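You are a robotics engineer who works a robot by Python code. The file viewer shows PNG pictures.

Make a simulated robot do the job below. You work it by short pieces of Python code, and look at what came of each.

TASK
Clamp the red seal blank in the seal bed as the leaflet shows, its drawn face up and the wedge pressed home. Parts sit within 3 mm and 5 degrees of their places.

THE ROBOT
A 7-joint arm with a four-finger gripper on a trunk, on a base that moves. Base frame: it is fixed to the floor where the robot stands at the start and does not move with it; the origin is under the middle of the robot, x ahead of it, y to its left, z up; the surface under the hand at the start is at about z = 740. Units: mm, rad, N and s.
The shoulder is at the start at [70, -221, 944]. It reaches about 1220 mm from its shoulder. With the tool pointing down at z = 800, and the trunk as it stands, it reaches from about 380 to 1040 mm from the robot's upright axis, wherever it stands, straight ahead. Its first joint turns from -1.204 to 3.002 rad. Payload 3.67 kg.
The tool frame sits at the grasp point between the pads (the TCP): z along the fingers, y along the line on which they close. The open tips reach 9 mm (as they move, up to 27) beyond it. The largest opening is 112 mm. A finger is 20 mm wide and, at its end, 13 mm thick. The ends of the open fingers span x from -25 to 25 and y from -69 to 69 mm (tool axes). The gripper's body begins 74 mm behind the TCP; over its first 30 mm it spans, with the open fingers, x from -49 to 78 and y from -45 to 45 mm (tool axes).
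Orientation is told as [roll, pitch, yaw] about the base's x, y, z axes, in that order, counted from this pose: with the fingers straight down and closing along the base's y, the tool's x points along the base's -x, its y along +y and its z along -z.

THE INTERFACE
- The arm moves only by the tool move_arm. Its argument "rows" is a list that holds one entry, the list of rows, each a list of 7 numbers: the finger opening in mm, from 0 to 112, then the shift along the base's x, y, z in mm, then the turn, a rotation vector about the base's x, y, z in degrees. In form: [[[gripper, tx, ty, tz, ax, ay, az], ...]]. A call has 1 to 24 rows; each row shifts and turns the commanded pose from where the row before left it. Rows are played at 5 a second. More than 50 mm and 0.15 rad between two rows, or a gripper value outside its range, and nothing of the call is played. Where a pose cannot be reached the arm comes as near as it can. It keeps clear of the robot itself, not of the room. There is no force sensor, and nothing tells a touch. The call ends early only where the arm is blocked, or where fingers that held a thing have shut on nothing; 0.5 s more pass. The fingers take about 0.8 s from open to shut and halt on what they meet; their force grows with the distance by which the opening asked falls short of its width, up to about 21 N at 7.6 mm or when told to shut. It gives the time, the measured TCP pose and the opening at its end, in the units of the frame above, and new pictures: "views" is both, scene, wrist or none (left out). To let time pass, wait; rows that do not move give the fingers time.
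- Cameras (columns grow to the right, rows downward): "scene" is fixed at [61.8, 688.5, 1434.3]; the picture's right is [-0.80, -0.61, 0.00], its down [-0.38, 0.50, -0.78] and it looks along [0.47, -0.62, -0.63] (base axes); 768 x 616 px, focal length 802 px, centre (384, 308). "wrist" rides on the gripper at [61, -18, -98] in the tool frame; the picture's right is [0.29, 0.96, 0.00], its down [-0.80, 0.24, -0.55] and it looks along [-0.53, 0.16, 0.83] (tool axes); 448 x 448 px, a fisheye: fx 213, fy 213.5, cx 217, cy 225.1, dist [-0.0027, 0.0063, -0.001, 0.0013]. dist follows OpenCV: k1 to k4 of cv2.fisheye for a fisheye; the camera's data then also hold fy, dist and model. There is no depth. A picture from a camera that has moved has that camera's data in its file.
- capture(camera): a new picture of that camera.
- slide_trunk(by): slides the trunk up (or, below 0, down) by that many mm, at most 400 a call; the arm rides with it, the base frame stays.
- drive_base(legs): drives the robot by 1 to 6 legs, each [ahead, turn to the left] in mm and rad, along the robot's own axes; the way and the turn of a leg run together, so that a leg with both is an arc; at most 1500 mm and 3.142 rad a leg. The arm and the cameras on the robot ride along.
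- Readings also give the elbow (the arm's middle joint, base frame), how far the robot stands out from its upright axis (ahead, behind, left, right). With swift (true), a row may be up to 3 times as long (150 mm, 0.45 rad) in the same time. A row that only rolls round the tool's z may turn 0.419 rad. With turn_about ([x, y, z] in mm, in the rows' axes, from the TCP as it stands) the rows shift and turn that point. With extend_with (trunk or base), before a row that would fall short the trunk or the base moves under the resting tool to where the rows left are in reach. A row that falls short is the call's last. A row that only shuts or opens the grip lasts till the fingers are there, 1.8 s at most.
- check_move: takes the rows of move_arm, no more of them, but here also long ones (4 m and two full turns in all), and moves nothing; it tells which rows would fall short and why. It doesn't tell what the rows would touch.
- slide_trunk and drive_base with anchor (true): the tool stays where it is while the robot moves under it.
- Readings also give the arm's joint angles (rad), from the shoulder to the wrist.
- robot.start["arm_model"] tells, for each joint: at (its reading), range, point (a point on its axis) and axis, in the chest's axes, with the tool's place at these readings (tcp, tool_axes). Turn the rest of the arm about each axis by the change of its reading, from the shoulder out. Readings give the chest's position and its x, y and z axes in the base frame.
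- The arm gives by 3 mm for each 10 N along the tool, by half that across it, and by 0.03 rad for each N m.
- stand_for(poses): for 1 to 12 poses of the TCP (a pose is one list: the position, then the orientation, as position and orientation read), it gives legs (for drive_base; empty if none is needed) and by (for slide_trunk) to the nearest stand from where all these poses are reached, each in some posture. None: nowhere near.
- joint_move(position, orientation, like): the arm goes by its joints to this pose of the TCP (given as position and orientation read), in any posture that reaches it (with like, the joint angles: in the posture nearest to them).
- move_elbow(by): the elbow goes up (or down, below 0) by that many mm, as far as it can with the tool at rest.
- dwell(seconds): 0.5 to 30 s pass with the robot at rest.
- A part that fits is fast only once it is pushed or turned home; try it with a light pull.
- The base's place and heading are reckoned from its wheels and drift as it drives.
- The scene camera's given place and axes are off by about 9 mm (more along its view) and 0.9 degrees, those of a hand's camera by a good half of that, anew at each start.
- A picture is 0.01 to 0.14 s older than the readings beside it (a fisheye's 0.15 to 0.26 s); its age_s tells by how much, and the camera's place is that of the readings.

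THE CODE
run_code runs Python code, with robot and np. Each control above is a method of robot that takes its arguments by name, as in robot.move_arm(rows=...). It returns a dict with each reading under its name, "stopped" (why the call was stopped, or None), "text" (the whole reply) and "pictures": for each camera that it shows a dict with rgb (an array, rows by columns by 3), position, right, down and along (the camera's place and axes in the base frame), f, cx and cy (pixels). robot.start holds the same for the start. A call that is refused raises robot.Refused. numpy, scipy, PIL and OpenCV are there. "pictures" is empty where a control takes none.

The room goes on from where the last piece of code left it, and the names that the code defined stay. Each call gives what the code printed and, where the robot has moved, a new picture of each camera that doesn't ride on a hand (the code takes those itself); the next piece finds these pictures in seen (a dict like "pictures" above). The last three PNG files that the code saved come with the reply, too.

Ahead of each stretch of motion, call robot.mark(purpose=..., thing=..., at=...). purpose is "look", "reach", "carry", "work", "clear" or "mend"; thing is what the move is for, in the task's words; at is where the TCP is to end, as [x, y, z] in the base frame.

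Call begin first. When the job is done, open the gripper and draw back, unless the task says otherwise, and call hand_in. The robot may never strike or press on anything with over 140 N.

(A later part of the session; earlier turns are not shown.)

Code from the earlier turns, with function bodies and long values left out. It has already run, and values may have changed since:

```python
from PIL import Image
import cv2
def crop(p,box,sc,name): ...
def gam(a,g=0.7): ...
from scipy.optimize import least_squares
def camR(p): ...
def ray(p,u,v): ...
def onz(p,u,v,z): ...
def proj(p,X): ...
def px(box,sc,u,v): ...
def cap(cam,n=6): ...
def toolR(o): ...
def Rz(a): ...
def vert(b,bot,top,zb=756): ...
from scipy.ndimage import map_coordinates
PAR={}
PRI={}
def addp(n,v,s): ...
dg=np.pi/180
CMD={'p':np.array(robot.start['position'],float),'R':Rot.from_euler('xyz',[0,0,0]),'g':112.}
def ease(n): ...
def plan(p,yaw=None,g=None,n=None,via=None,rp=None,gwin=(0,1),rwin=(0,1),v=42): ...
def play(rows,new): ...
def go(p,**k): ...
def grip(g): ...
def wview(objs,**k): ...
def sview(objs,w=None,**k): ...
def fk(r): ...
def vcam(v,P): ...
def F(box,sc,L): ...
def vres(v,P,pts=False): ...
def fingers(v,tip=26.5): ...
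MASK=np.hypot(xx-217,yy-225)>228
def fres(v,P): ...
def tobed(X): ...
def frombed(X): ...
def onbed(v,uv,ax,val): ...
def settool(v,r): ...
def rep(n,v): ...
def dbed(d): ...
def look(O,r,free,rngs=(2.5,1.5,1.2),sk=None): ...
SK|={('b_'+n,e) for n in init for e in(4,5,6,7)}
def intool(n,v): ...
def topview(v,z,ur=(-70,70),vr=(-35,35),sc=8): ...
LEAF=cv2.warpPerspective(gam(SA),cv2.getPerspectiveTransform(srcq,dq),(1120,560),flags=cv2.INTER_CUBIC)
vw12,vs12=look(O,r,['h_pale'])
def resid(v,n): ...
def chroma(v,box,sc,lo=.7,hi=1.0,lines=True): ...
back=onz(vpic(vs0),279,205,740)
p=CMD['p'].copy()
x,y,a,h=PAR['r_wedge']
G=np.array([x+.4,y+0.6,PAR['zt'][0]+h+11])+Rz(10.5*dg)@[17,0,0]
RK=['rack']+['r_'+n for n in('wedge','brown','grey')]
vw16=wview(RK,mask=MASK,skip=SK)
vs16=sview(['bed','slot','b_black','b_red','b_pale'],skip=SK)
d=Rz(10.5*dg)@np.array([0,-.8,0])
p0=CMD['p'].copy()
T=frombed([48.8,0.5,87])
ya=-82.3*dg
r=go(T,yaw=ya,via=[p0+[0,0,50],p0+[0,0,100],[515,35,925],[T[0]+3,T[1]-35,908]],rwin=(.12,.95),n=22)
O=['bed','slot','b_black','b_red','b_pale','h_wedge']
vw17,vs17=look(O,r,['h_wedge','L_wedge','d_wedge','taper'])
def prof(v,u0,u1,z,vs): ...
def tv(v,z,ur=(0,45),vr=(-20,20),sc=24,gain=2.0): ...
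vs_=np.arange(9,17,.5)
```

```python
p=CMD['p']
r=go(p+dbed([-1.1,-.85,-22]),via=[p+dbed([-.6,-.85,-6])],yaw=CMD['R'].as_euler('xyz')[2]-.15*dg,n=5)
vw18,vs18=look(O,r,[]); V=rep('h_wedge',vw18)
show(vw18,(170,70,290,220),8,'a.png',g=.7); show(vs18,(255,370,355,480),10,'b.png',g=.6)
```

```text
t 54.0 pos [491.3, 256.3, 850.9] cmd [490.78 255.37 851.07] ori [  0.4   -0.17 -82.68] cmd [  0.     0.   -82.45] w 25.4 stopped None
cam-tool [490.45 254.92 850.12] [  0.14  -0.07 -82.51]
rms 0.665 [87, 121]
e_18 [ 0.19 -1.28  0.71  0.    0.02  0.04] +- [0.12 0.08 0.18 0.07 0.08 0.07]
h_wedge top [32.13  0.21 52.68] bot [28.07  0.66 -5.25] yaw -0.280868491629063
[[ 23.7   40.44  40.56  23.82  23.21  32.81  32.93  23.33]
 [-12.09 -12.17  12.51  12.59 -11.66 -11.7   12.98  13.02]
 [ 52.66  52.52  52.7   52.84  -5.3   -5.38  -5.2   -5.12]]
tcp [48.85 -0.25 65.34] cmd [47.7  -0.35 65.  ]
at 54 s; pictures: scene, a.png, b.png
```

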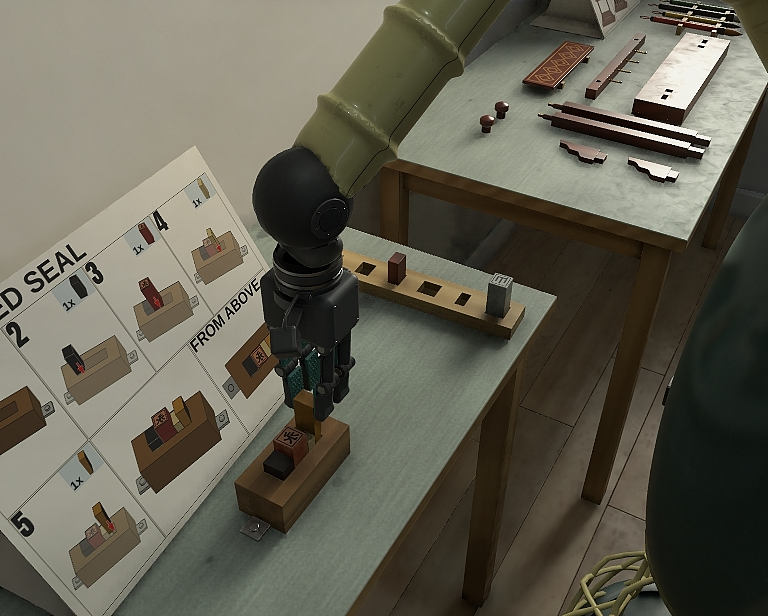

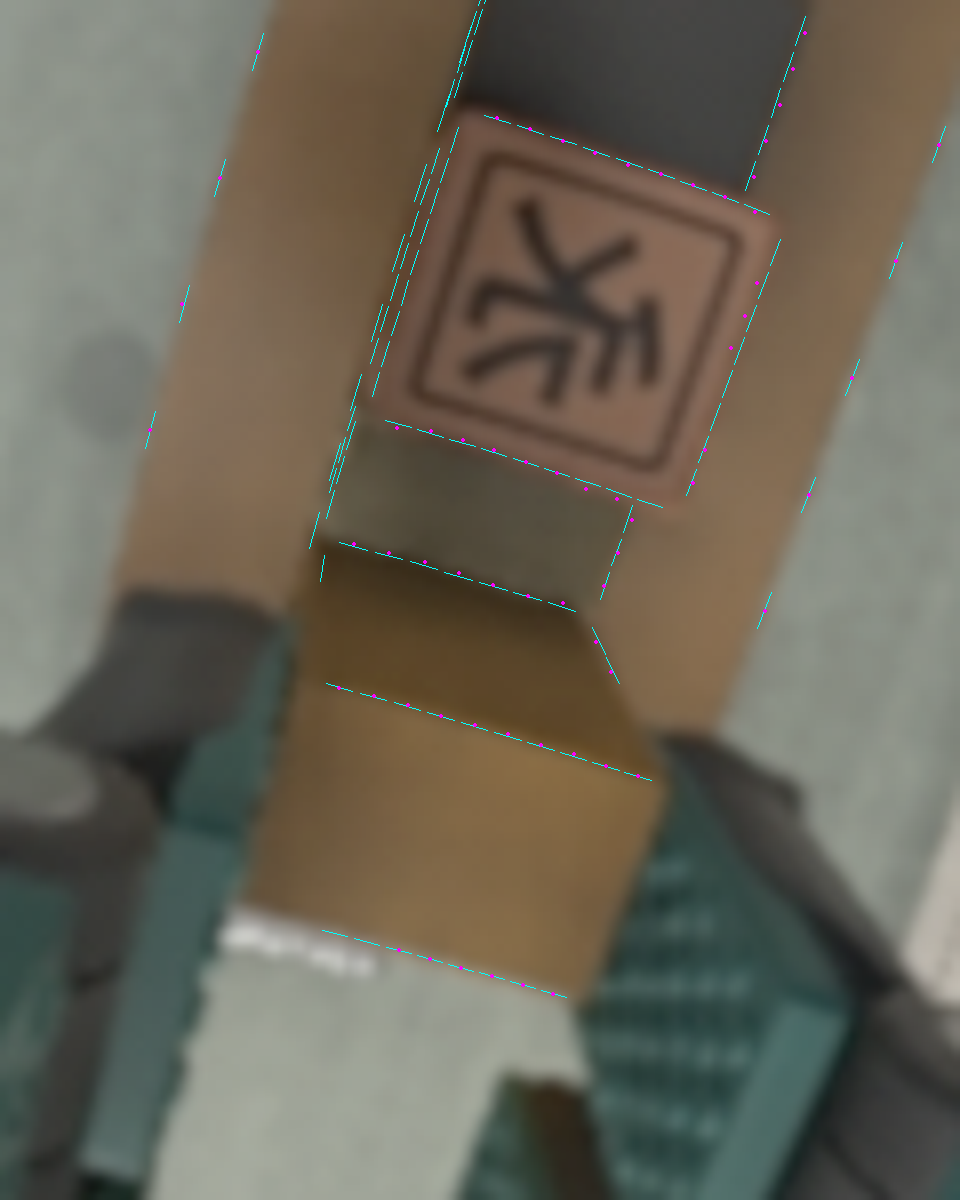

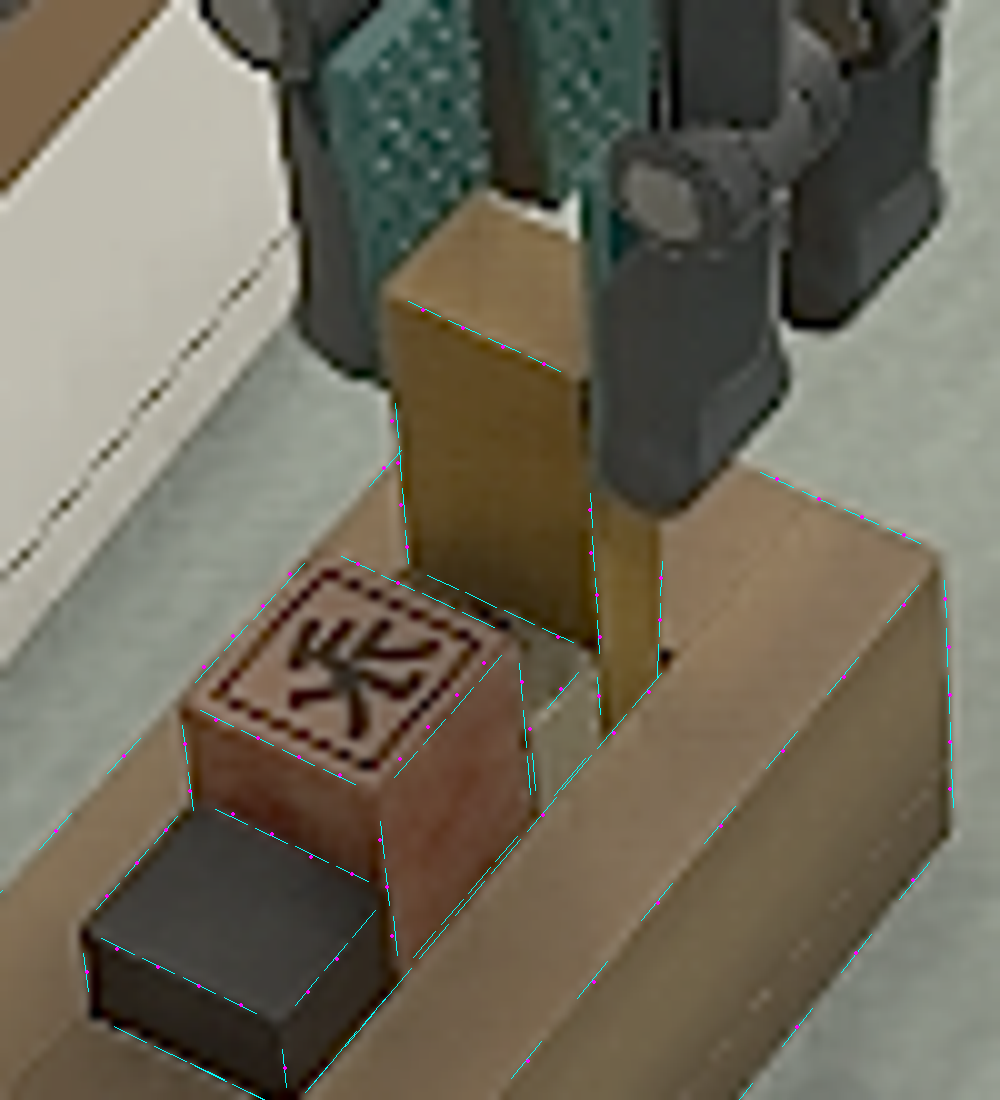

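```python
p=CMD['p'].copy()
steps=[[-.5,0,-3],[-.7,0,-6.5],[-.5,0,-6.5],[-.2,0,-5],[0,0,-4],[0,0,-3],[0,0,-2],[0,0,0]]
D=[dbed(s) for s in steps]
robot.mark(purpose='work',thing='wedge',at=list(p+sum(D)))
r=play([[14,*map(float,d),0,0,0] for d in D],dict(p=p+sum(D)))
HW=PAR['h_wedge'].copy(); PRI['h_wedge']=(HW.copy(),np.array([1,.3,3,.5*dg,2*dg,.5*dg]))
vw19,vs19=look(O,r,['h_wedge']); V=rep('h_wedge',vw19)
show(vw19,(170,70,290,220),8,'a.png',g=.7); show(vs19,(255,370,355,480),10,'b.png',g=.6)
```

```text
t 55.6 pos [492.5, 255.6, 824.2] cmd [490.53 257.25 821.07] ori [  0.46  -0.11 -82.56] cmd [  0.     0.   -82.45] w 25.4 stopped None
cam-tool [490.81 254.97 824.54] [  0.23  -0.06 -82.68]
rms 0.694 [98, 110]
h_wedge [-17.81   0.37  -9.11   0.16  -0.58   0.03] +- [0.14 0.23 0.39 0.48 0.82 0.34]
e_19 [-0.09 -0.05  0.85 -0.03  0.09  0.09] +- [0.09 0.04 0.15 0.06 0.07 0.07]
h_wedge top [29.44  0.58 28.91] bot [ 26.57   1.   -29.09] yaw -0.10584900551953146
[[ 21.05  37.79  37.83  21.1   21.75  31.34  31.39  21.79]
 [-11.75 -11.78  12.9   12.93 -11.33 -11.35  13.33  13.35]
 [ 28.72  28.92  29.1   28.9  -29.23 -29.12 -28.94 -29.06]]
tcp [47.23  0.12 38.05] cmd [45.8  -0.35 35.  ]
at 56 s; pictures: scene, a.png, b.png
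```

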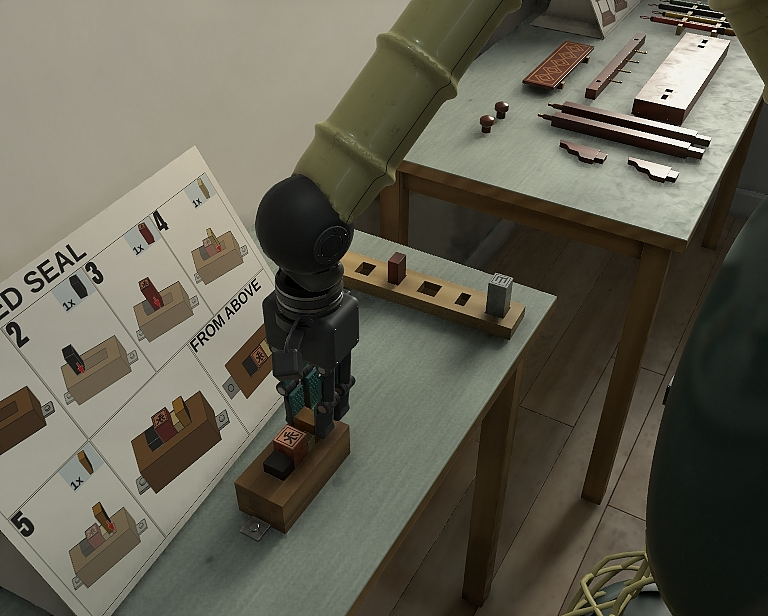

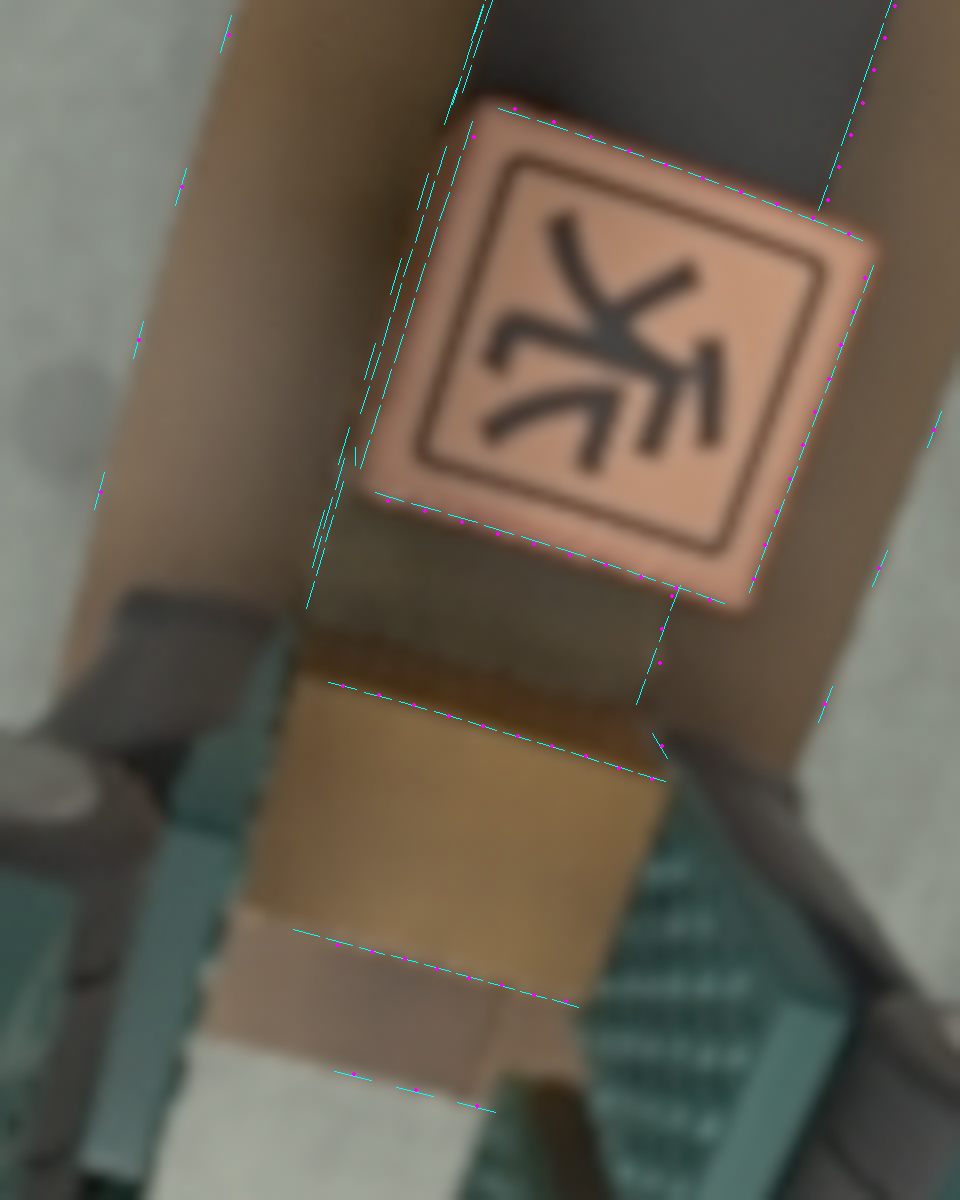

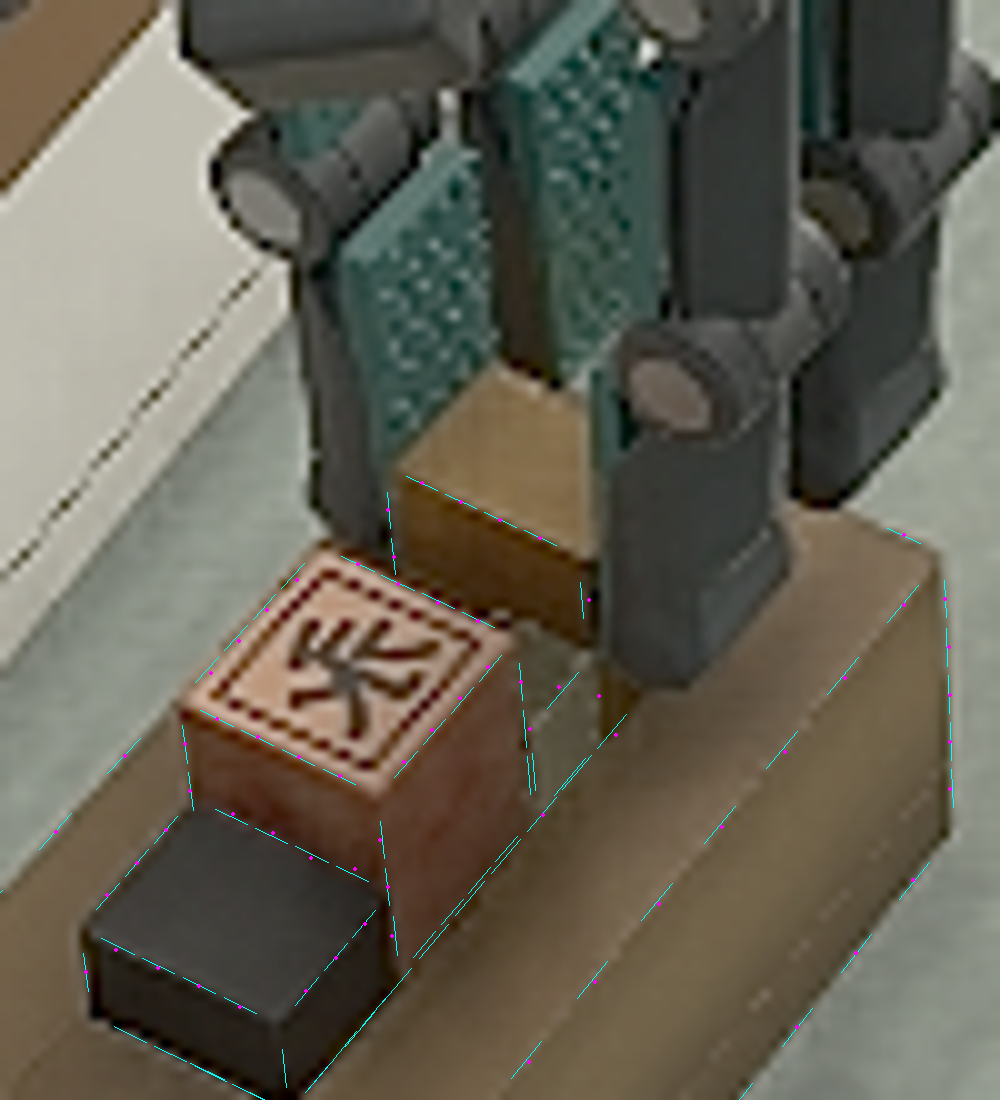

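```python
L3=[((-62.5,30,0),(100,598)),((62.5,30,0),(717,142)),((62.5,-30,0),(788,402)),((-62.5,-30,0),(184,877)),((-62.5,-30,-46),(328,1070)),((62.5,-30,-46),(917,577)),
((-16,-12.5,28),(318,495)),((9,-12.5,28),(440,400)),((-16,12.5,28),(278,380)),((9,12.5,28),(407,287)),((-36,-12.3,14),(256,628)),((-36,-12.3,0),(296,690)),((9,-12.5,0),(524,517))]
A=[]
for X,(u,v) in L3:
    X=np.r_[np.array(X)/50,1]; u/=500; v/=500; A+=[np.r_[X,0*X,-u*X],np.r_[0*X,X,-v*X]]
M=np.linalg.svd(np.array(A))[2][-1].reshape(3,4)
def lp(X): q=M@np.r_[np.array(X)/50,1]; return q[:2]/q[2]*500
print(np.array([lp(X)-uv for X,uv in L3]).T)
s=least_squares(lambda q:np.concatenate([lp((q[0],-12.3,q[2]))-(503,352),lp((q[1],-12.3,q[2]))-(580,293),lp((q[0],12.3,q[2]))-(467,248),lp((q[1],12.3,q[2]))-(547,186)]),[21,38,28]); print('leaflet wedge',s.x,s.fun)
p=CMD['p'].copy()
robot.mark(purpose='work',thing='wedge',at=list(p+[0,0,6]))
r=go(p+[0,0,6],n=3)
vw20,vs20=look(O,r,['h_wedge']); V=rep('h_wedge',vw20)
show(vw20,(170,70,290,220),8,'a.png',g=.7)
Image.fromarray(np.hstack([cv2.resize(gam(v['pic']['rgb'],.6)[390:470,265:335],None,fx=10,fy=10,interpolation=cv2.INTER_CUBIC) for v in(vs19,vs20)])).save('b.png')
```

```text
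[[-1.7   0.44  1.42  0.3   0.78 -1.09 -2.86 -0.37  3.14 -0.17 -0.8   2.56 -1.61]
 [-0.53 -0.35 -1.86  0.71  0.29  1.53 -0.8   1.44 -0.1   2.    1.15 -2.2  -1.25]]
leaflet wedge [21.71 38.53 28.21] [-2.82  1.94 -0.32  1.73  1.47 -3.81  1.71  0.16]
t 56.4 pos [492.5, 255.7, 824.2] cmd [490.53 257.25 827.07] ori [  0.4   -0.23 -82.74] cmd [  0.     0.   -82.45] w 25.4 stopped None
cam-tool [490.33 255.86 824.96] [  0.26  -0.26 -82.66]
rms 0.684 [98, 107]
h_wedge [-17.72   0.36  -9.39   0.14  -1.2   -0.1 ] +- [0.15 0.3  0.42 0.48 0.91 0.34]
e_20 [ 0.17 -0.53 -1.27  0.01  0.09  0.08] +- [0.09 0.05 0.13 0.06 0.07 0.07]
h_wedge top [29.71  0.68 28.61] bot [ 27.58   1.07 -29.42] yaw -0.31701881308051383
[[ 21.28  38.01  38.15  21.42  22.71  32.3   32.44  22.85]
 [-11.62 -11.71  12.97  13.06 -11.24 -11.3   13.38  13.44]
 [ 28.33  28.74  28.9   28.49 -29.62 -29.38 -29.22 -29.45]]
tcp [47.39  0.21 38.07] cmd [45.8  -0.35 41.  ]
at 56 s; pictures: scene, a.png, b.png
```

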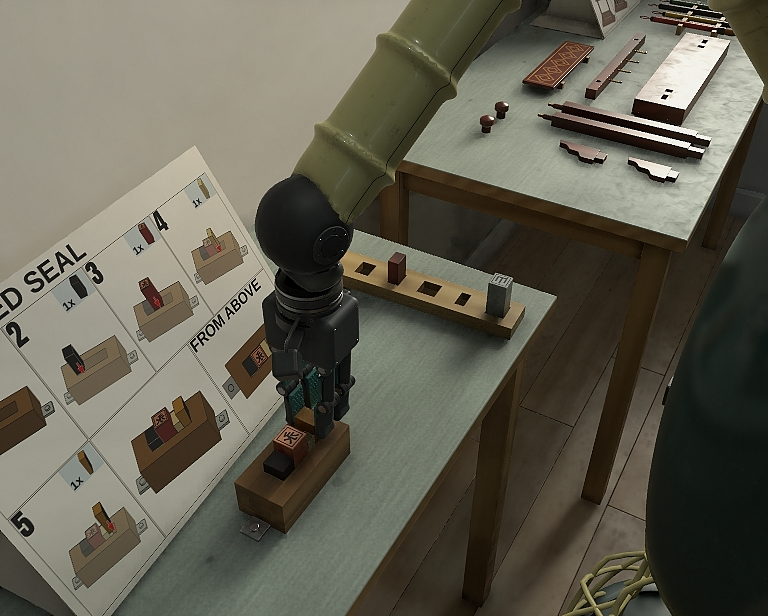

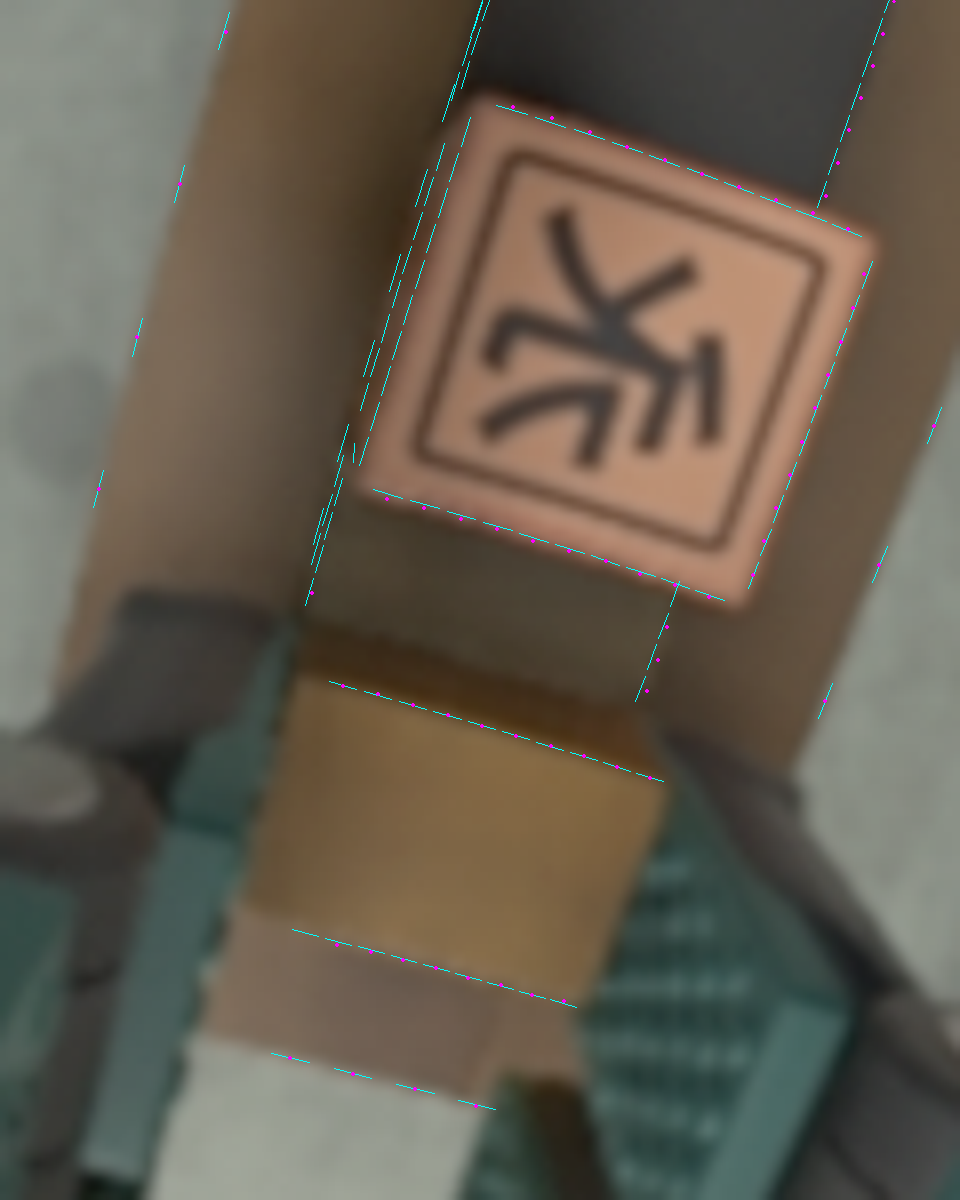

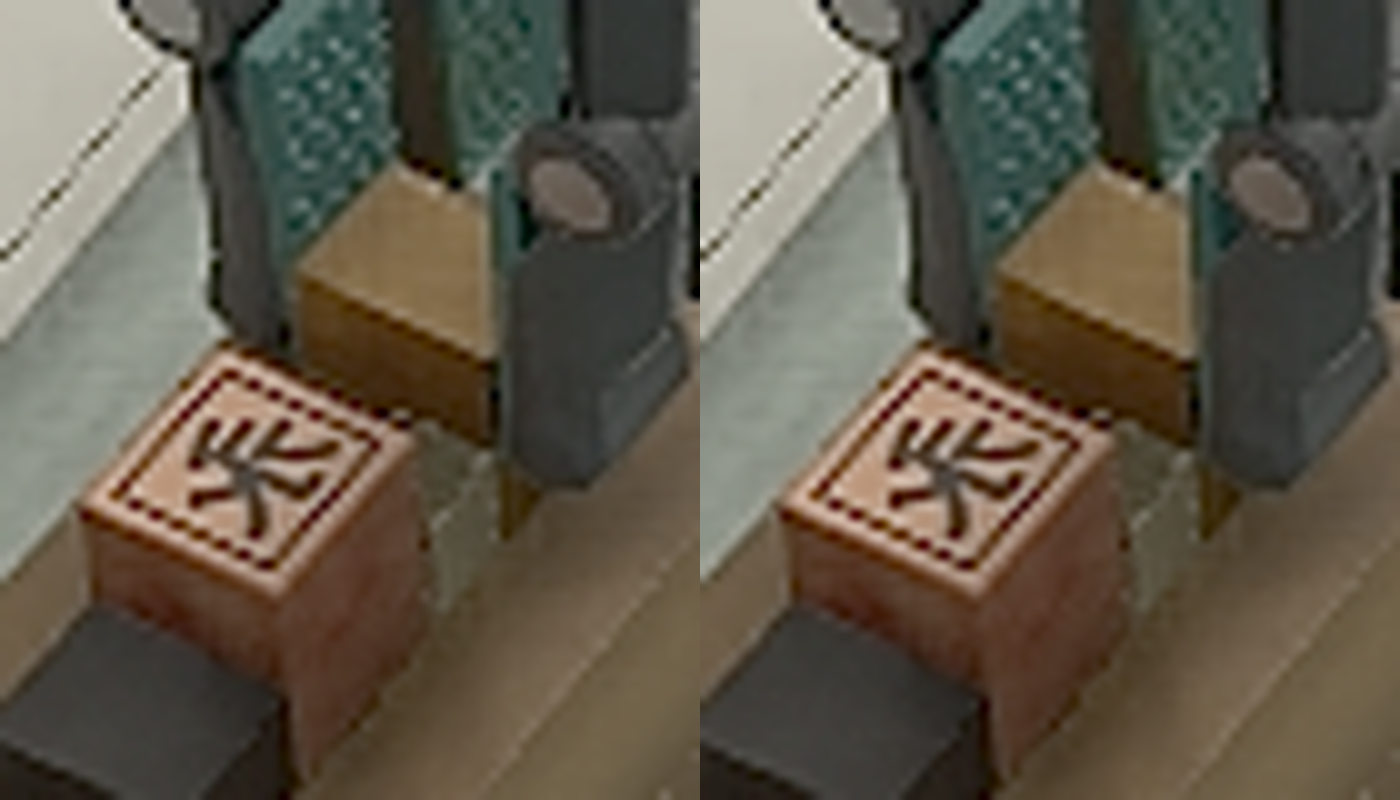

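```python
addp('b_wedge',[29.8,0,28.5,0,0,0],[.6,.3,2,.3*dg,.5*dg,.7*dg])
OB=['bed','slot','b_black','b_red','b_pale','b_wedge']
a_=dict(vw20,objs=OB); b_=dict(vs20,objs=OB)
fit([a_,b_],free=['b_wedge','b_red','b_pale','b_black','d_red',a_['e']],rngs=(1.5,1.0)); pp('b_wedge','b_red','b_pale','b_black','d_red',a_['e'])
resid(a_,'b_wedge'); resid(b_,'b_wedge')
show(b_,(265,390,335,470),14,'b.png',g=.6)
print(onbed(vs20,px((265,390),10,296,270),1,12.3),onbed(vs20,px((265,390),10,400,162),1,12.3),onbed(vs20,px((265,390),10,78,497),1,12.5))
```

```text
rms 0.469 [96, 105]
b_wedge [29.45  0.   29.01  0.02 -0.35 -0.36] +- [0.19 0.3  0.41 0.3  0.45 0.38]
b_red [-3.48  0.12 28.19 -0.18  0.14 -0.14] +- [0.1  0.12 0.21 0.28 0.28 0.25]
b_pale [15.76 -0.16 14.4  -0.01 -0.01 -0.06] +- [0.6  0.2  0.57 0.3  1.   0.98]
b_black [-26.24  -0.34  14.1    0.    -0.02   0.27] +- [0.09 0.1  0.2  0.2  0.2  0.48]
d_red [24.85 24.65] +- [0.08 0.16]
e_20 [-0.04 -0.39 -1.13 -0.01 -0.02  0.05] +- [0.11 0.1  0.15 0.08 0.08 0.07]
b_wedge (1, 2) 8 [-0.04  0.16]
b_wedge (3, 0) 10 [ 0.01 -0.05]
b_wedge (3, 0) 4 [-0.04  0.1 ]
[22.18 12.3  27.65] [41.38 12.3  26.7 ] [-15.97  12.5   29.14]
at 56 s; pictures: b.png
```

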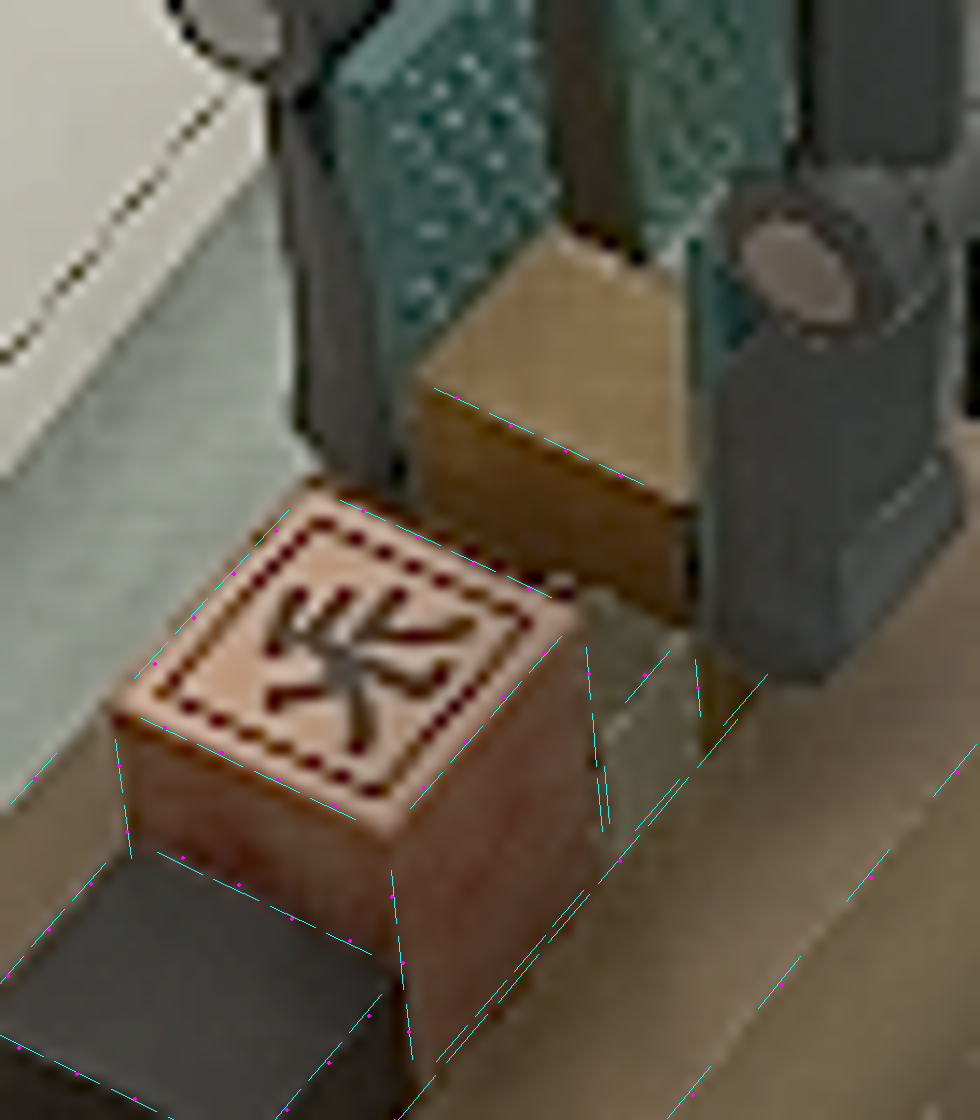

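```python
p=CMD['p'].copy(); E=p+dbed([15,0,130])
robot.mark(purpose='clear',thing='wedge',at=list(E))
d=dbed([1.2,.3,-3])
r=play([[14,*map(float,d),0,0,0],[46,0,0,0,0,0,0]],dict(p=p+d,g=46))
r=go(E,via=[CMD['p']+dbed([2,0,50])],g=60,gwin=(.3,1),n=6)
PRI['b_wedge']=(np.array([29.8,0,28.5,0,0,0]),np.array([1,.4,2,1*dg,1*dg,1*dg]))
vw21,vs21=look(OB,r,['b_black','b_red','b_pale','b_wedge'])
vsR=sview(['rack','r_brown','r_grey'],skip=SK)
show(vs21,(245,395,355,500),10,'a.png',g=.6,obs=False); show(vsR,(295,215,535,345),5,'b.png')
Image.fromarray(np.vstack([LEAF,topview(vw21,20)])).save('c.png')
```

```text
t 57.1 pos [488.7, 256.5, 822.4] cmd [490.99 256.1  824.07] ori [  0.17   0.17 -82.22] cmd [  0.     0.   -82.45] w 46.3 stopped None
t 58.7 pos [491.5, 242.5, 955.5] cmd [492.51 242.38 957.07] ori [  0.11   0.34 -82.16] cmd [  0.     0.   -82.45] w 59.0 stopped None
cam-tool [490.82 242.   956.72] [  0.     0.36 -82.11]
rms 0.57 [70, 123]
b_black [-26.16  -0.51  14.04   0.02  -0.02   0.28] +- [0.19 0.17 0.29 0.2  0.2  0.8 ]
b_red [-3.59  0.19 28.24 -0.13  0.13  0.23] +- [0.16 0.15 0.24 0.28 0.28 0.52]
b_pale [16.01 -0.03 14.19 -0.   -0.02  0.01] +- [0.63 0.28 0.56 0.3  1.   1.  ]
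b_wedge [30.36  0.12 27.92  0.9  -0.17 -0.12] +- [0.17 0.17 0.36 0.71 0.86 0.64]
e_21 [-1.08 -0.28 -1.57 -0.06  0.07  0.06] +- [0.24 0.24 0.31 0.07 0.08 0.07]
at 59 s; pictures: scene, a.png, b.png, c.png
```

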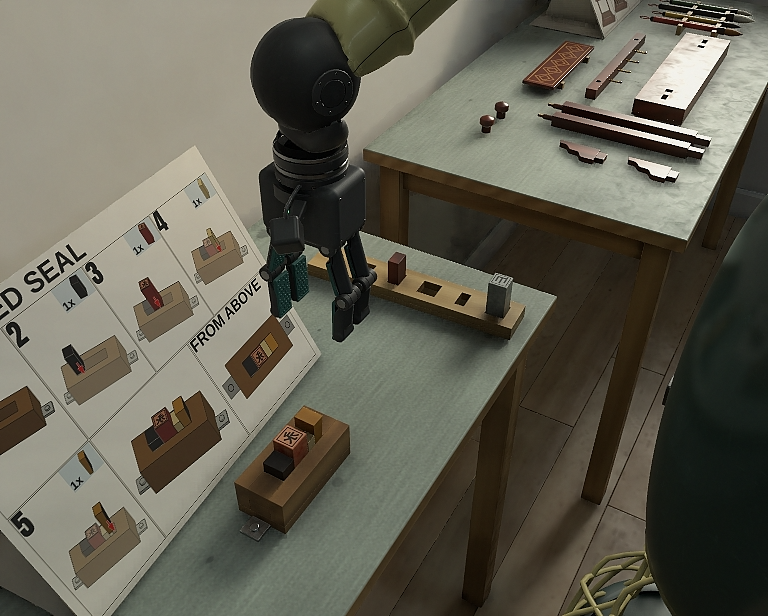

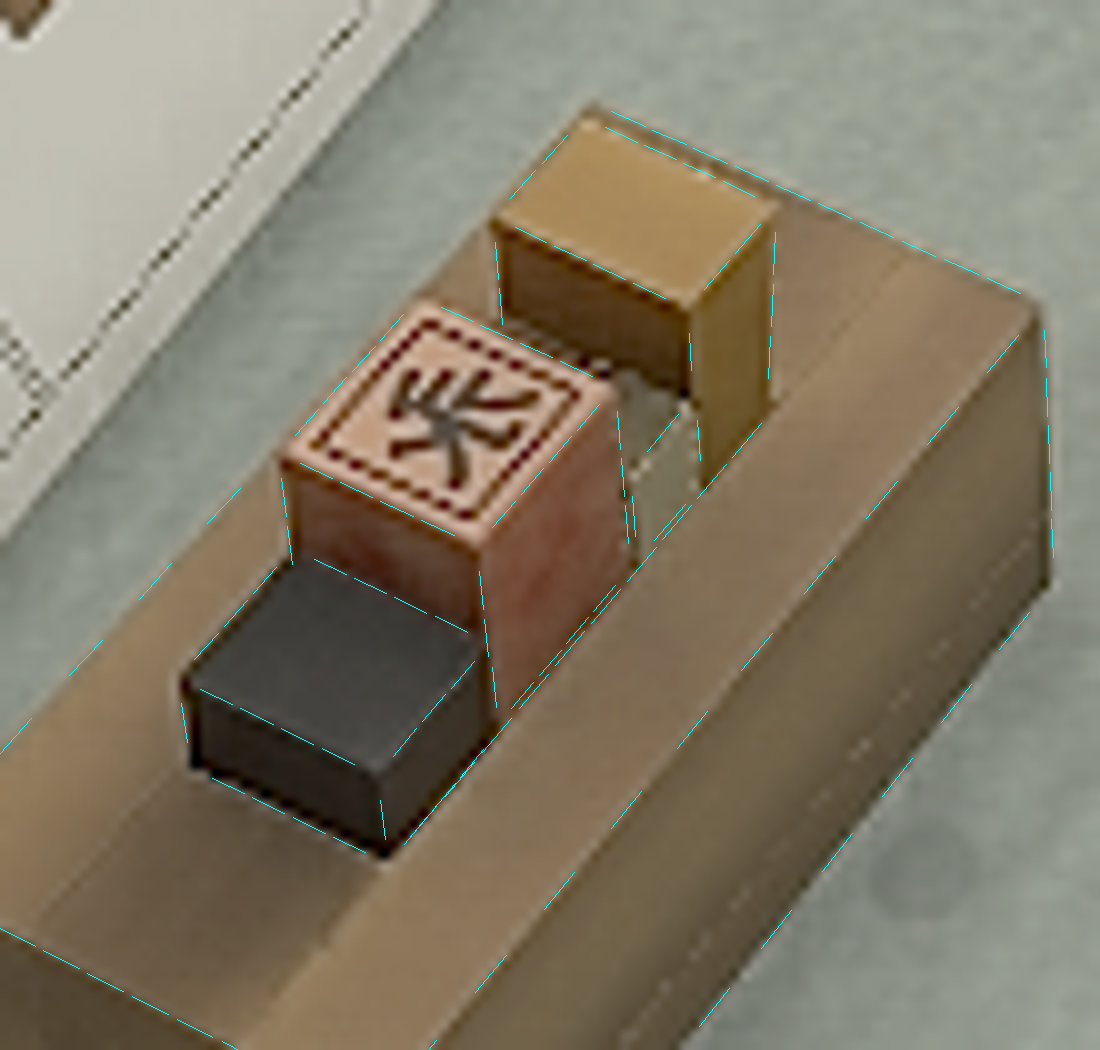

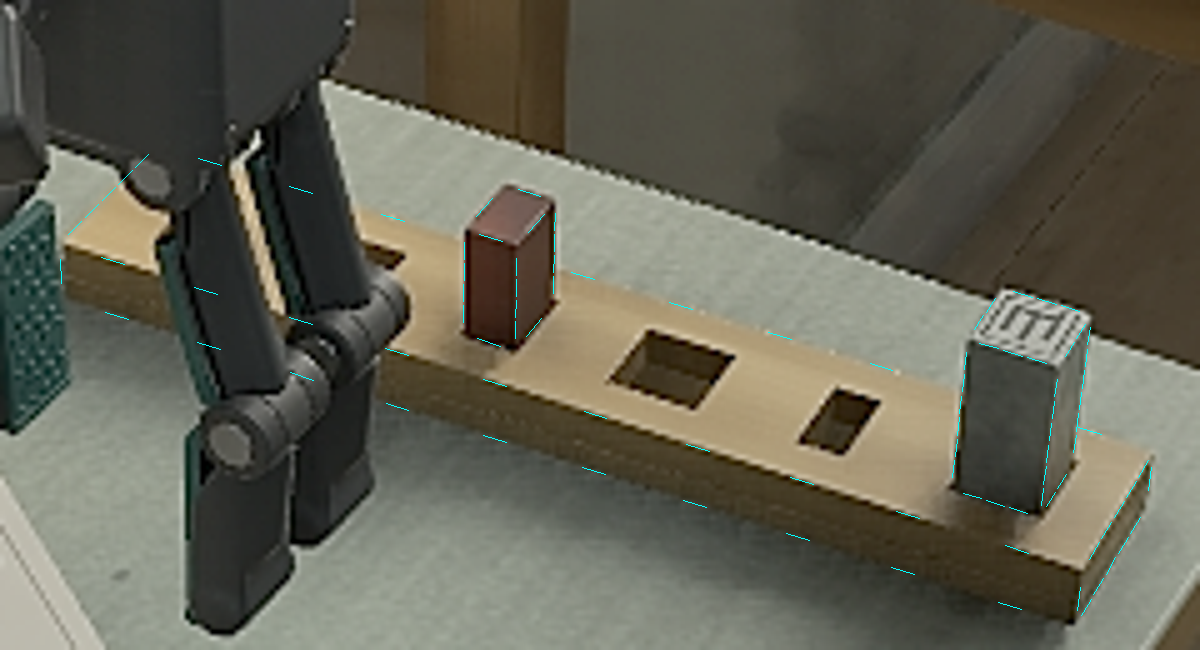

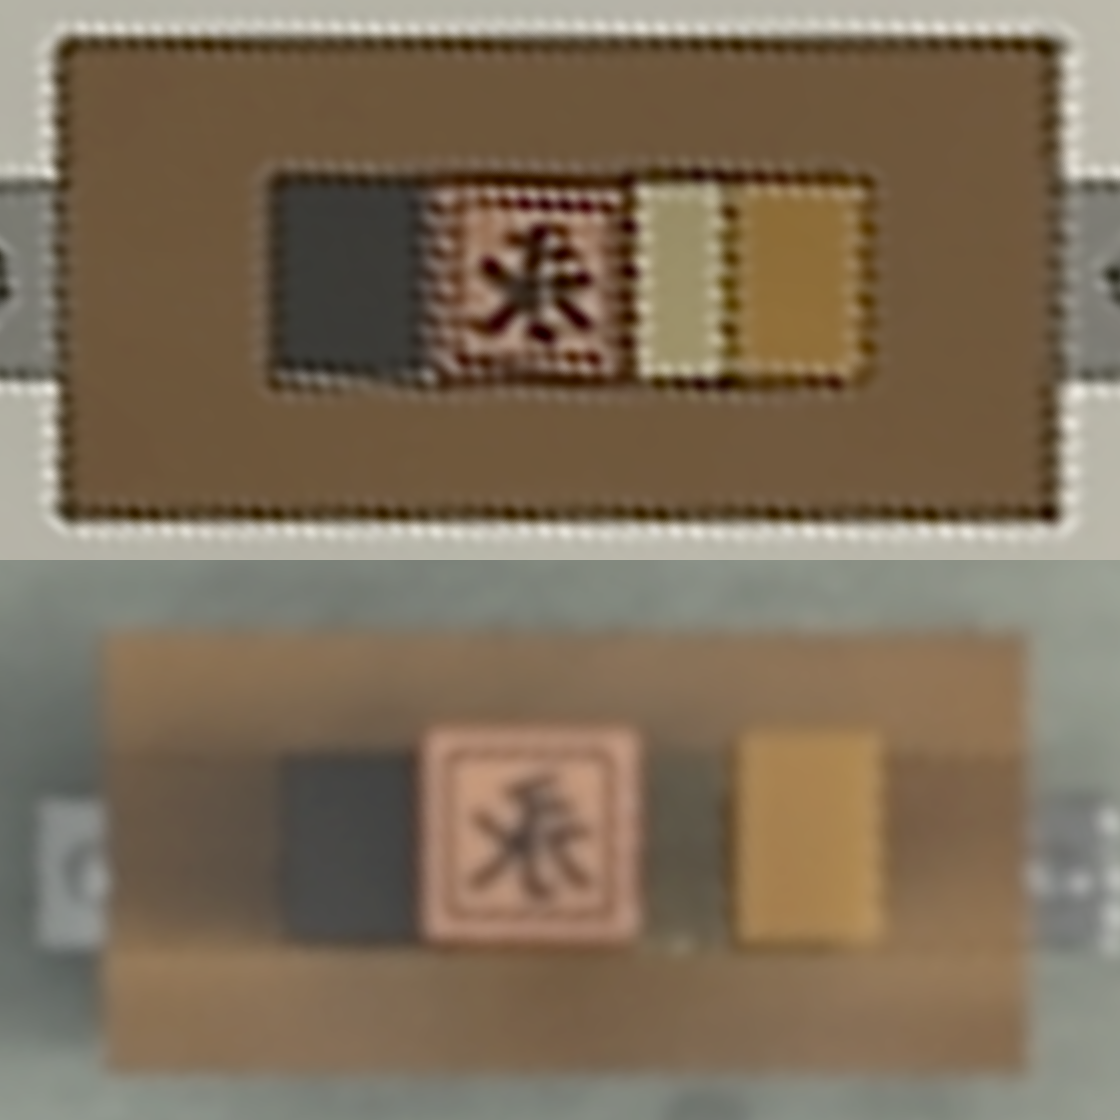

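Request:
hand_in()

```text
Handed in.
```

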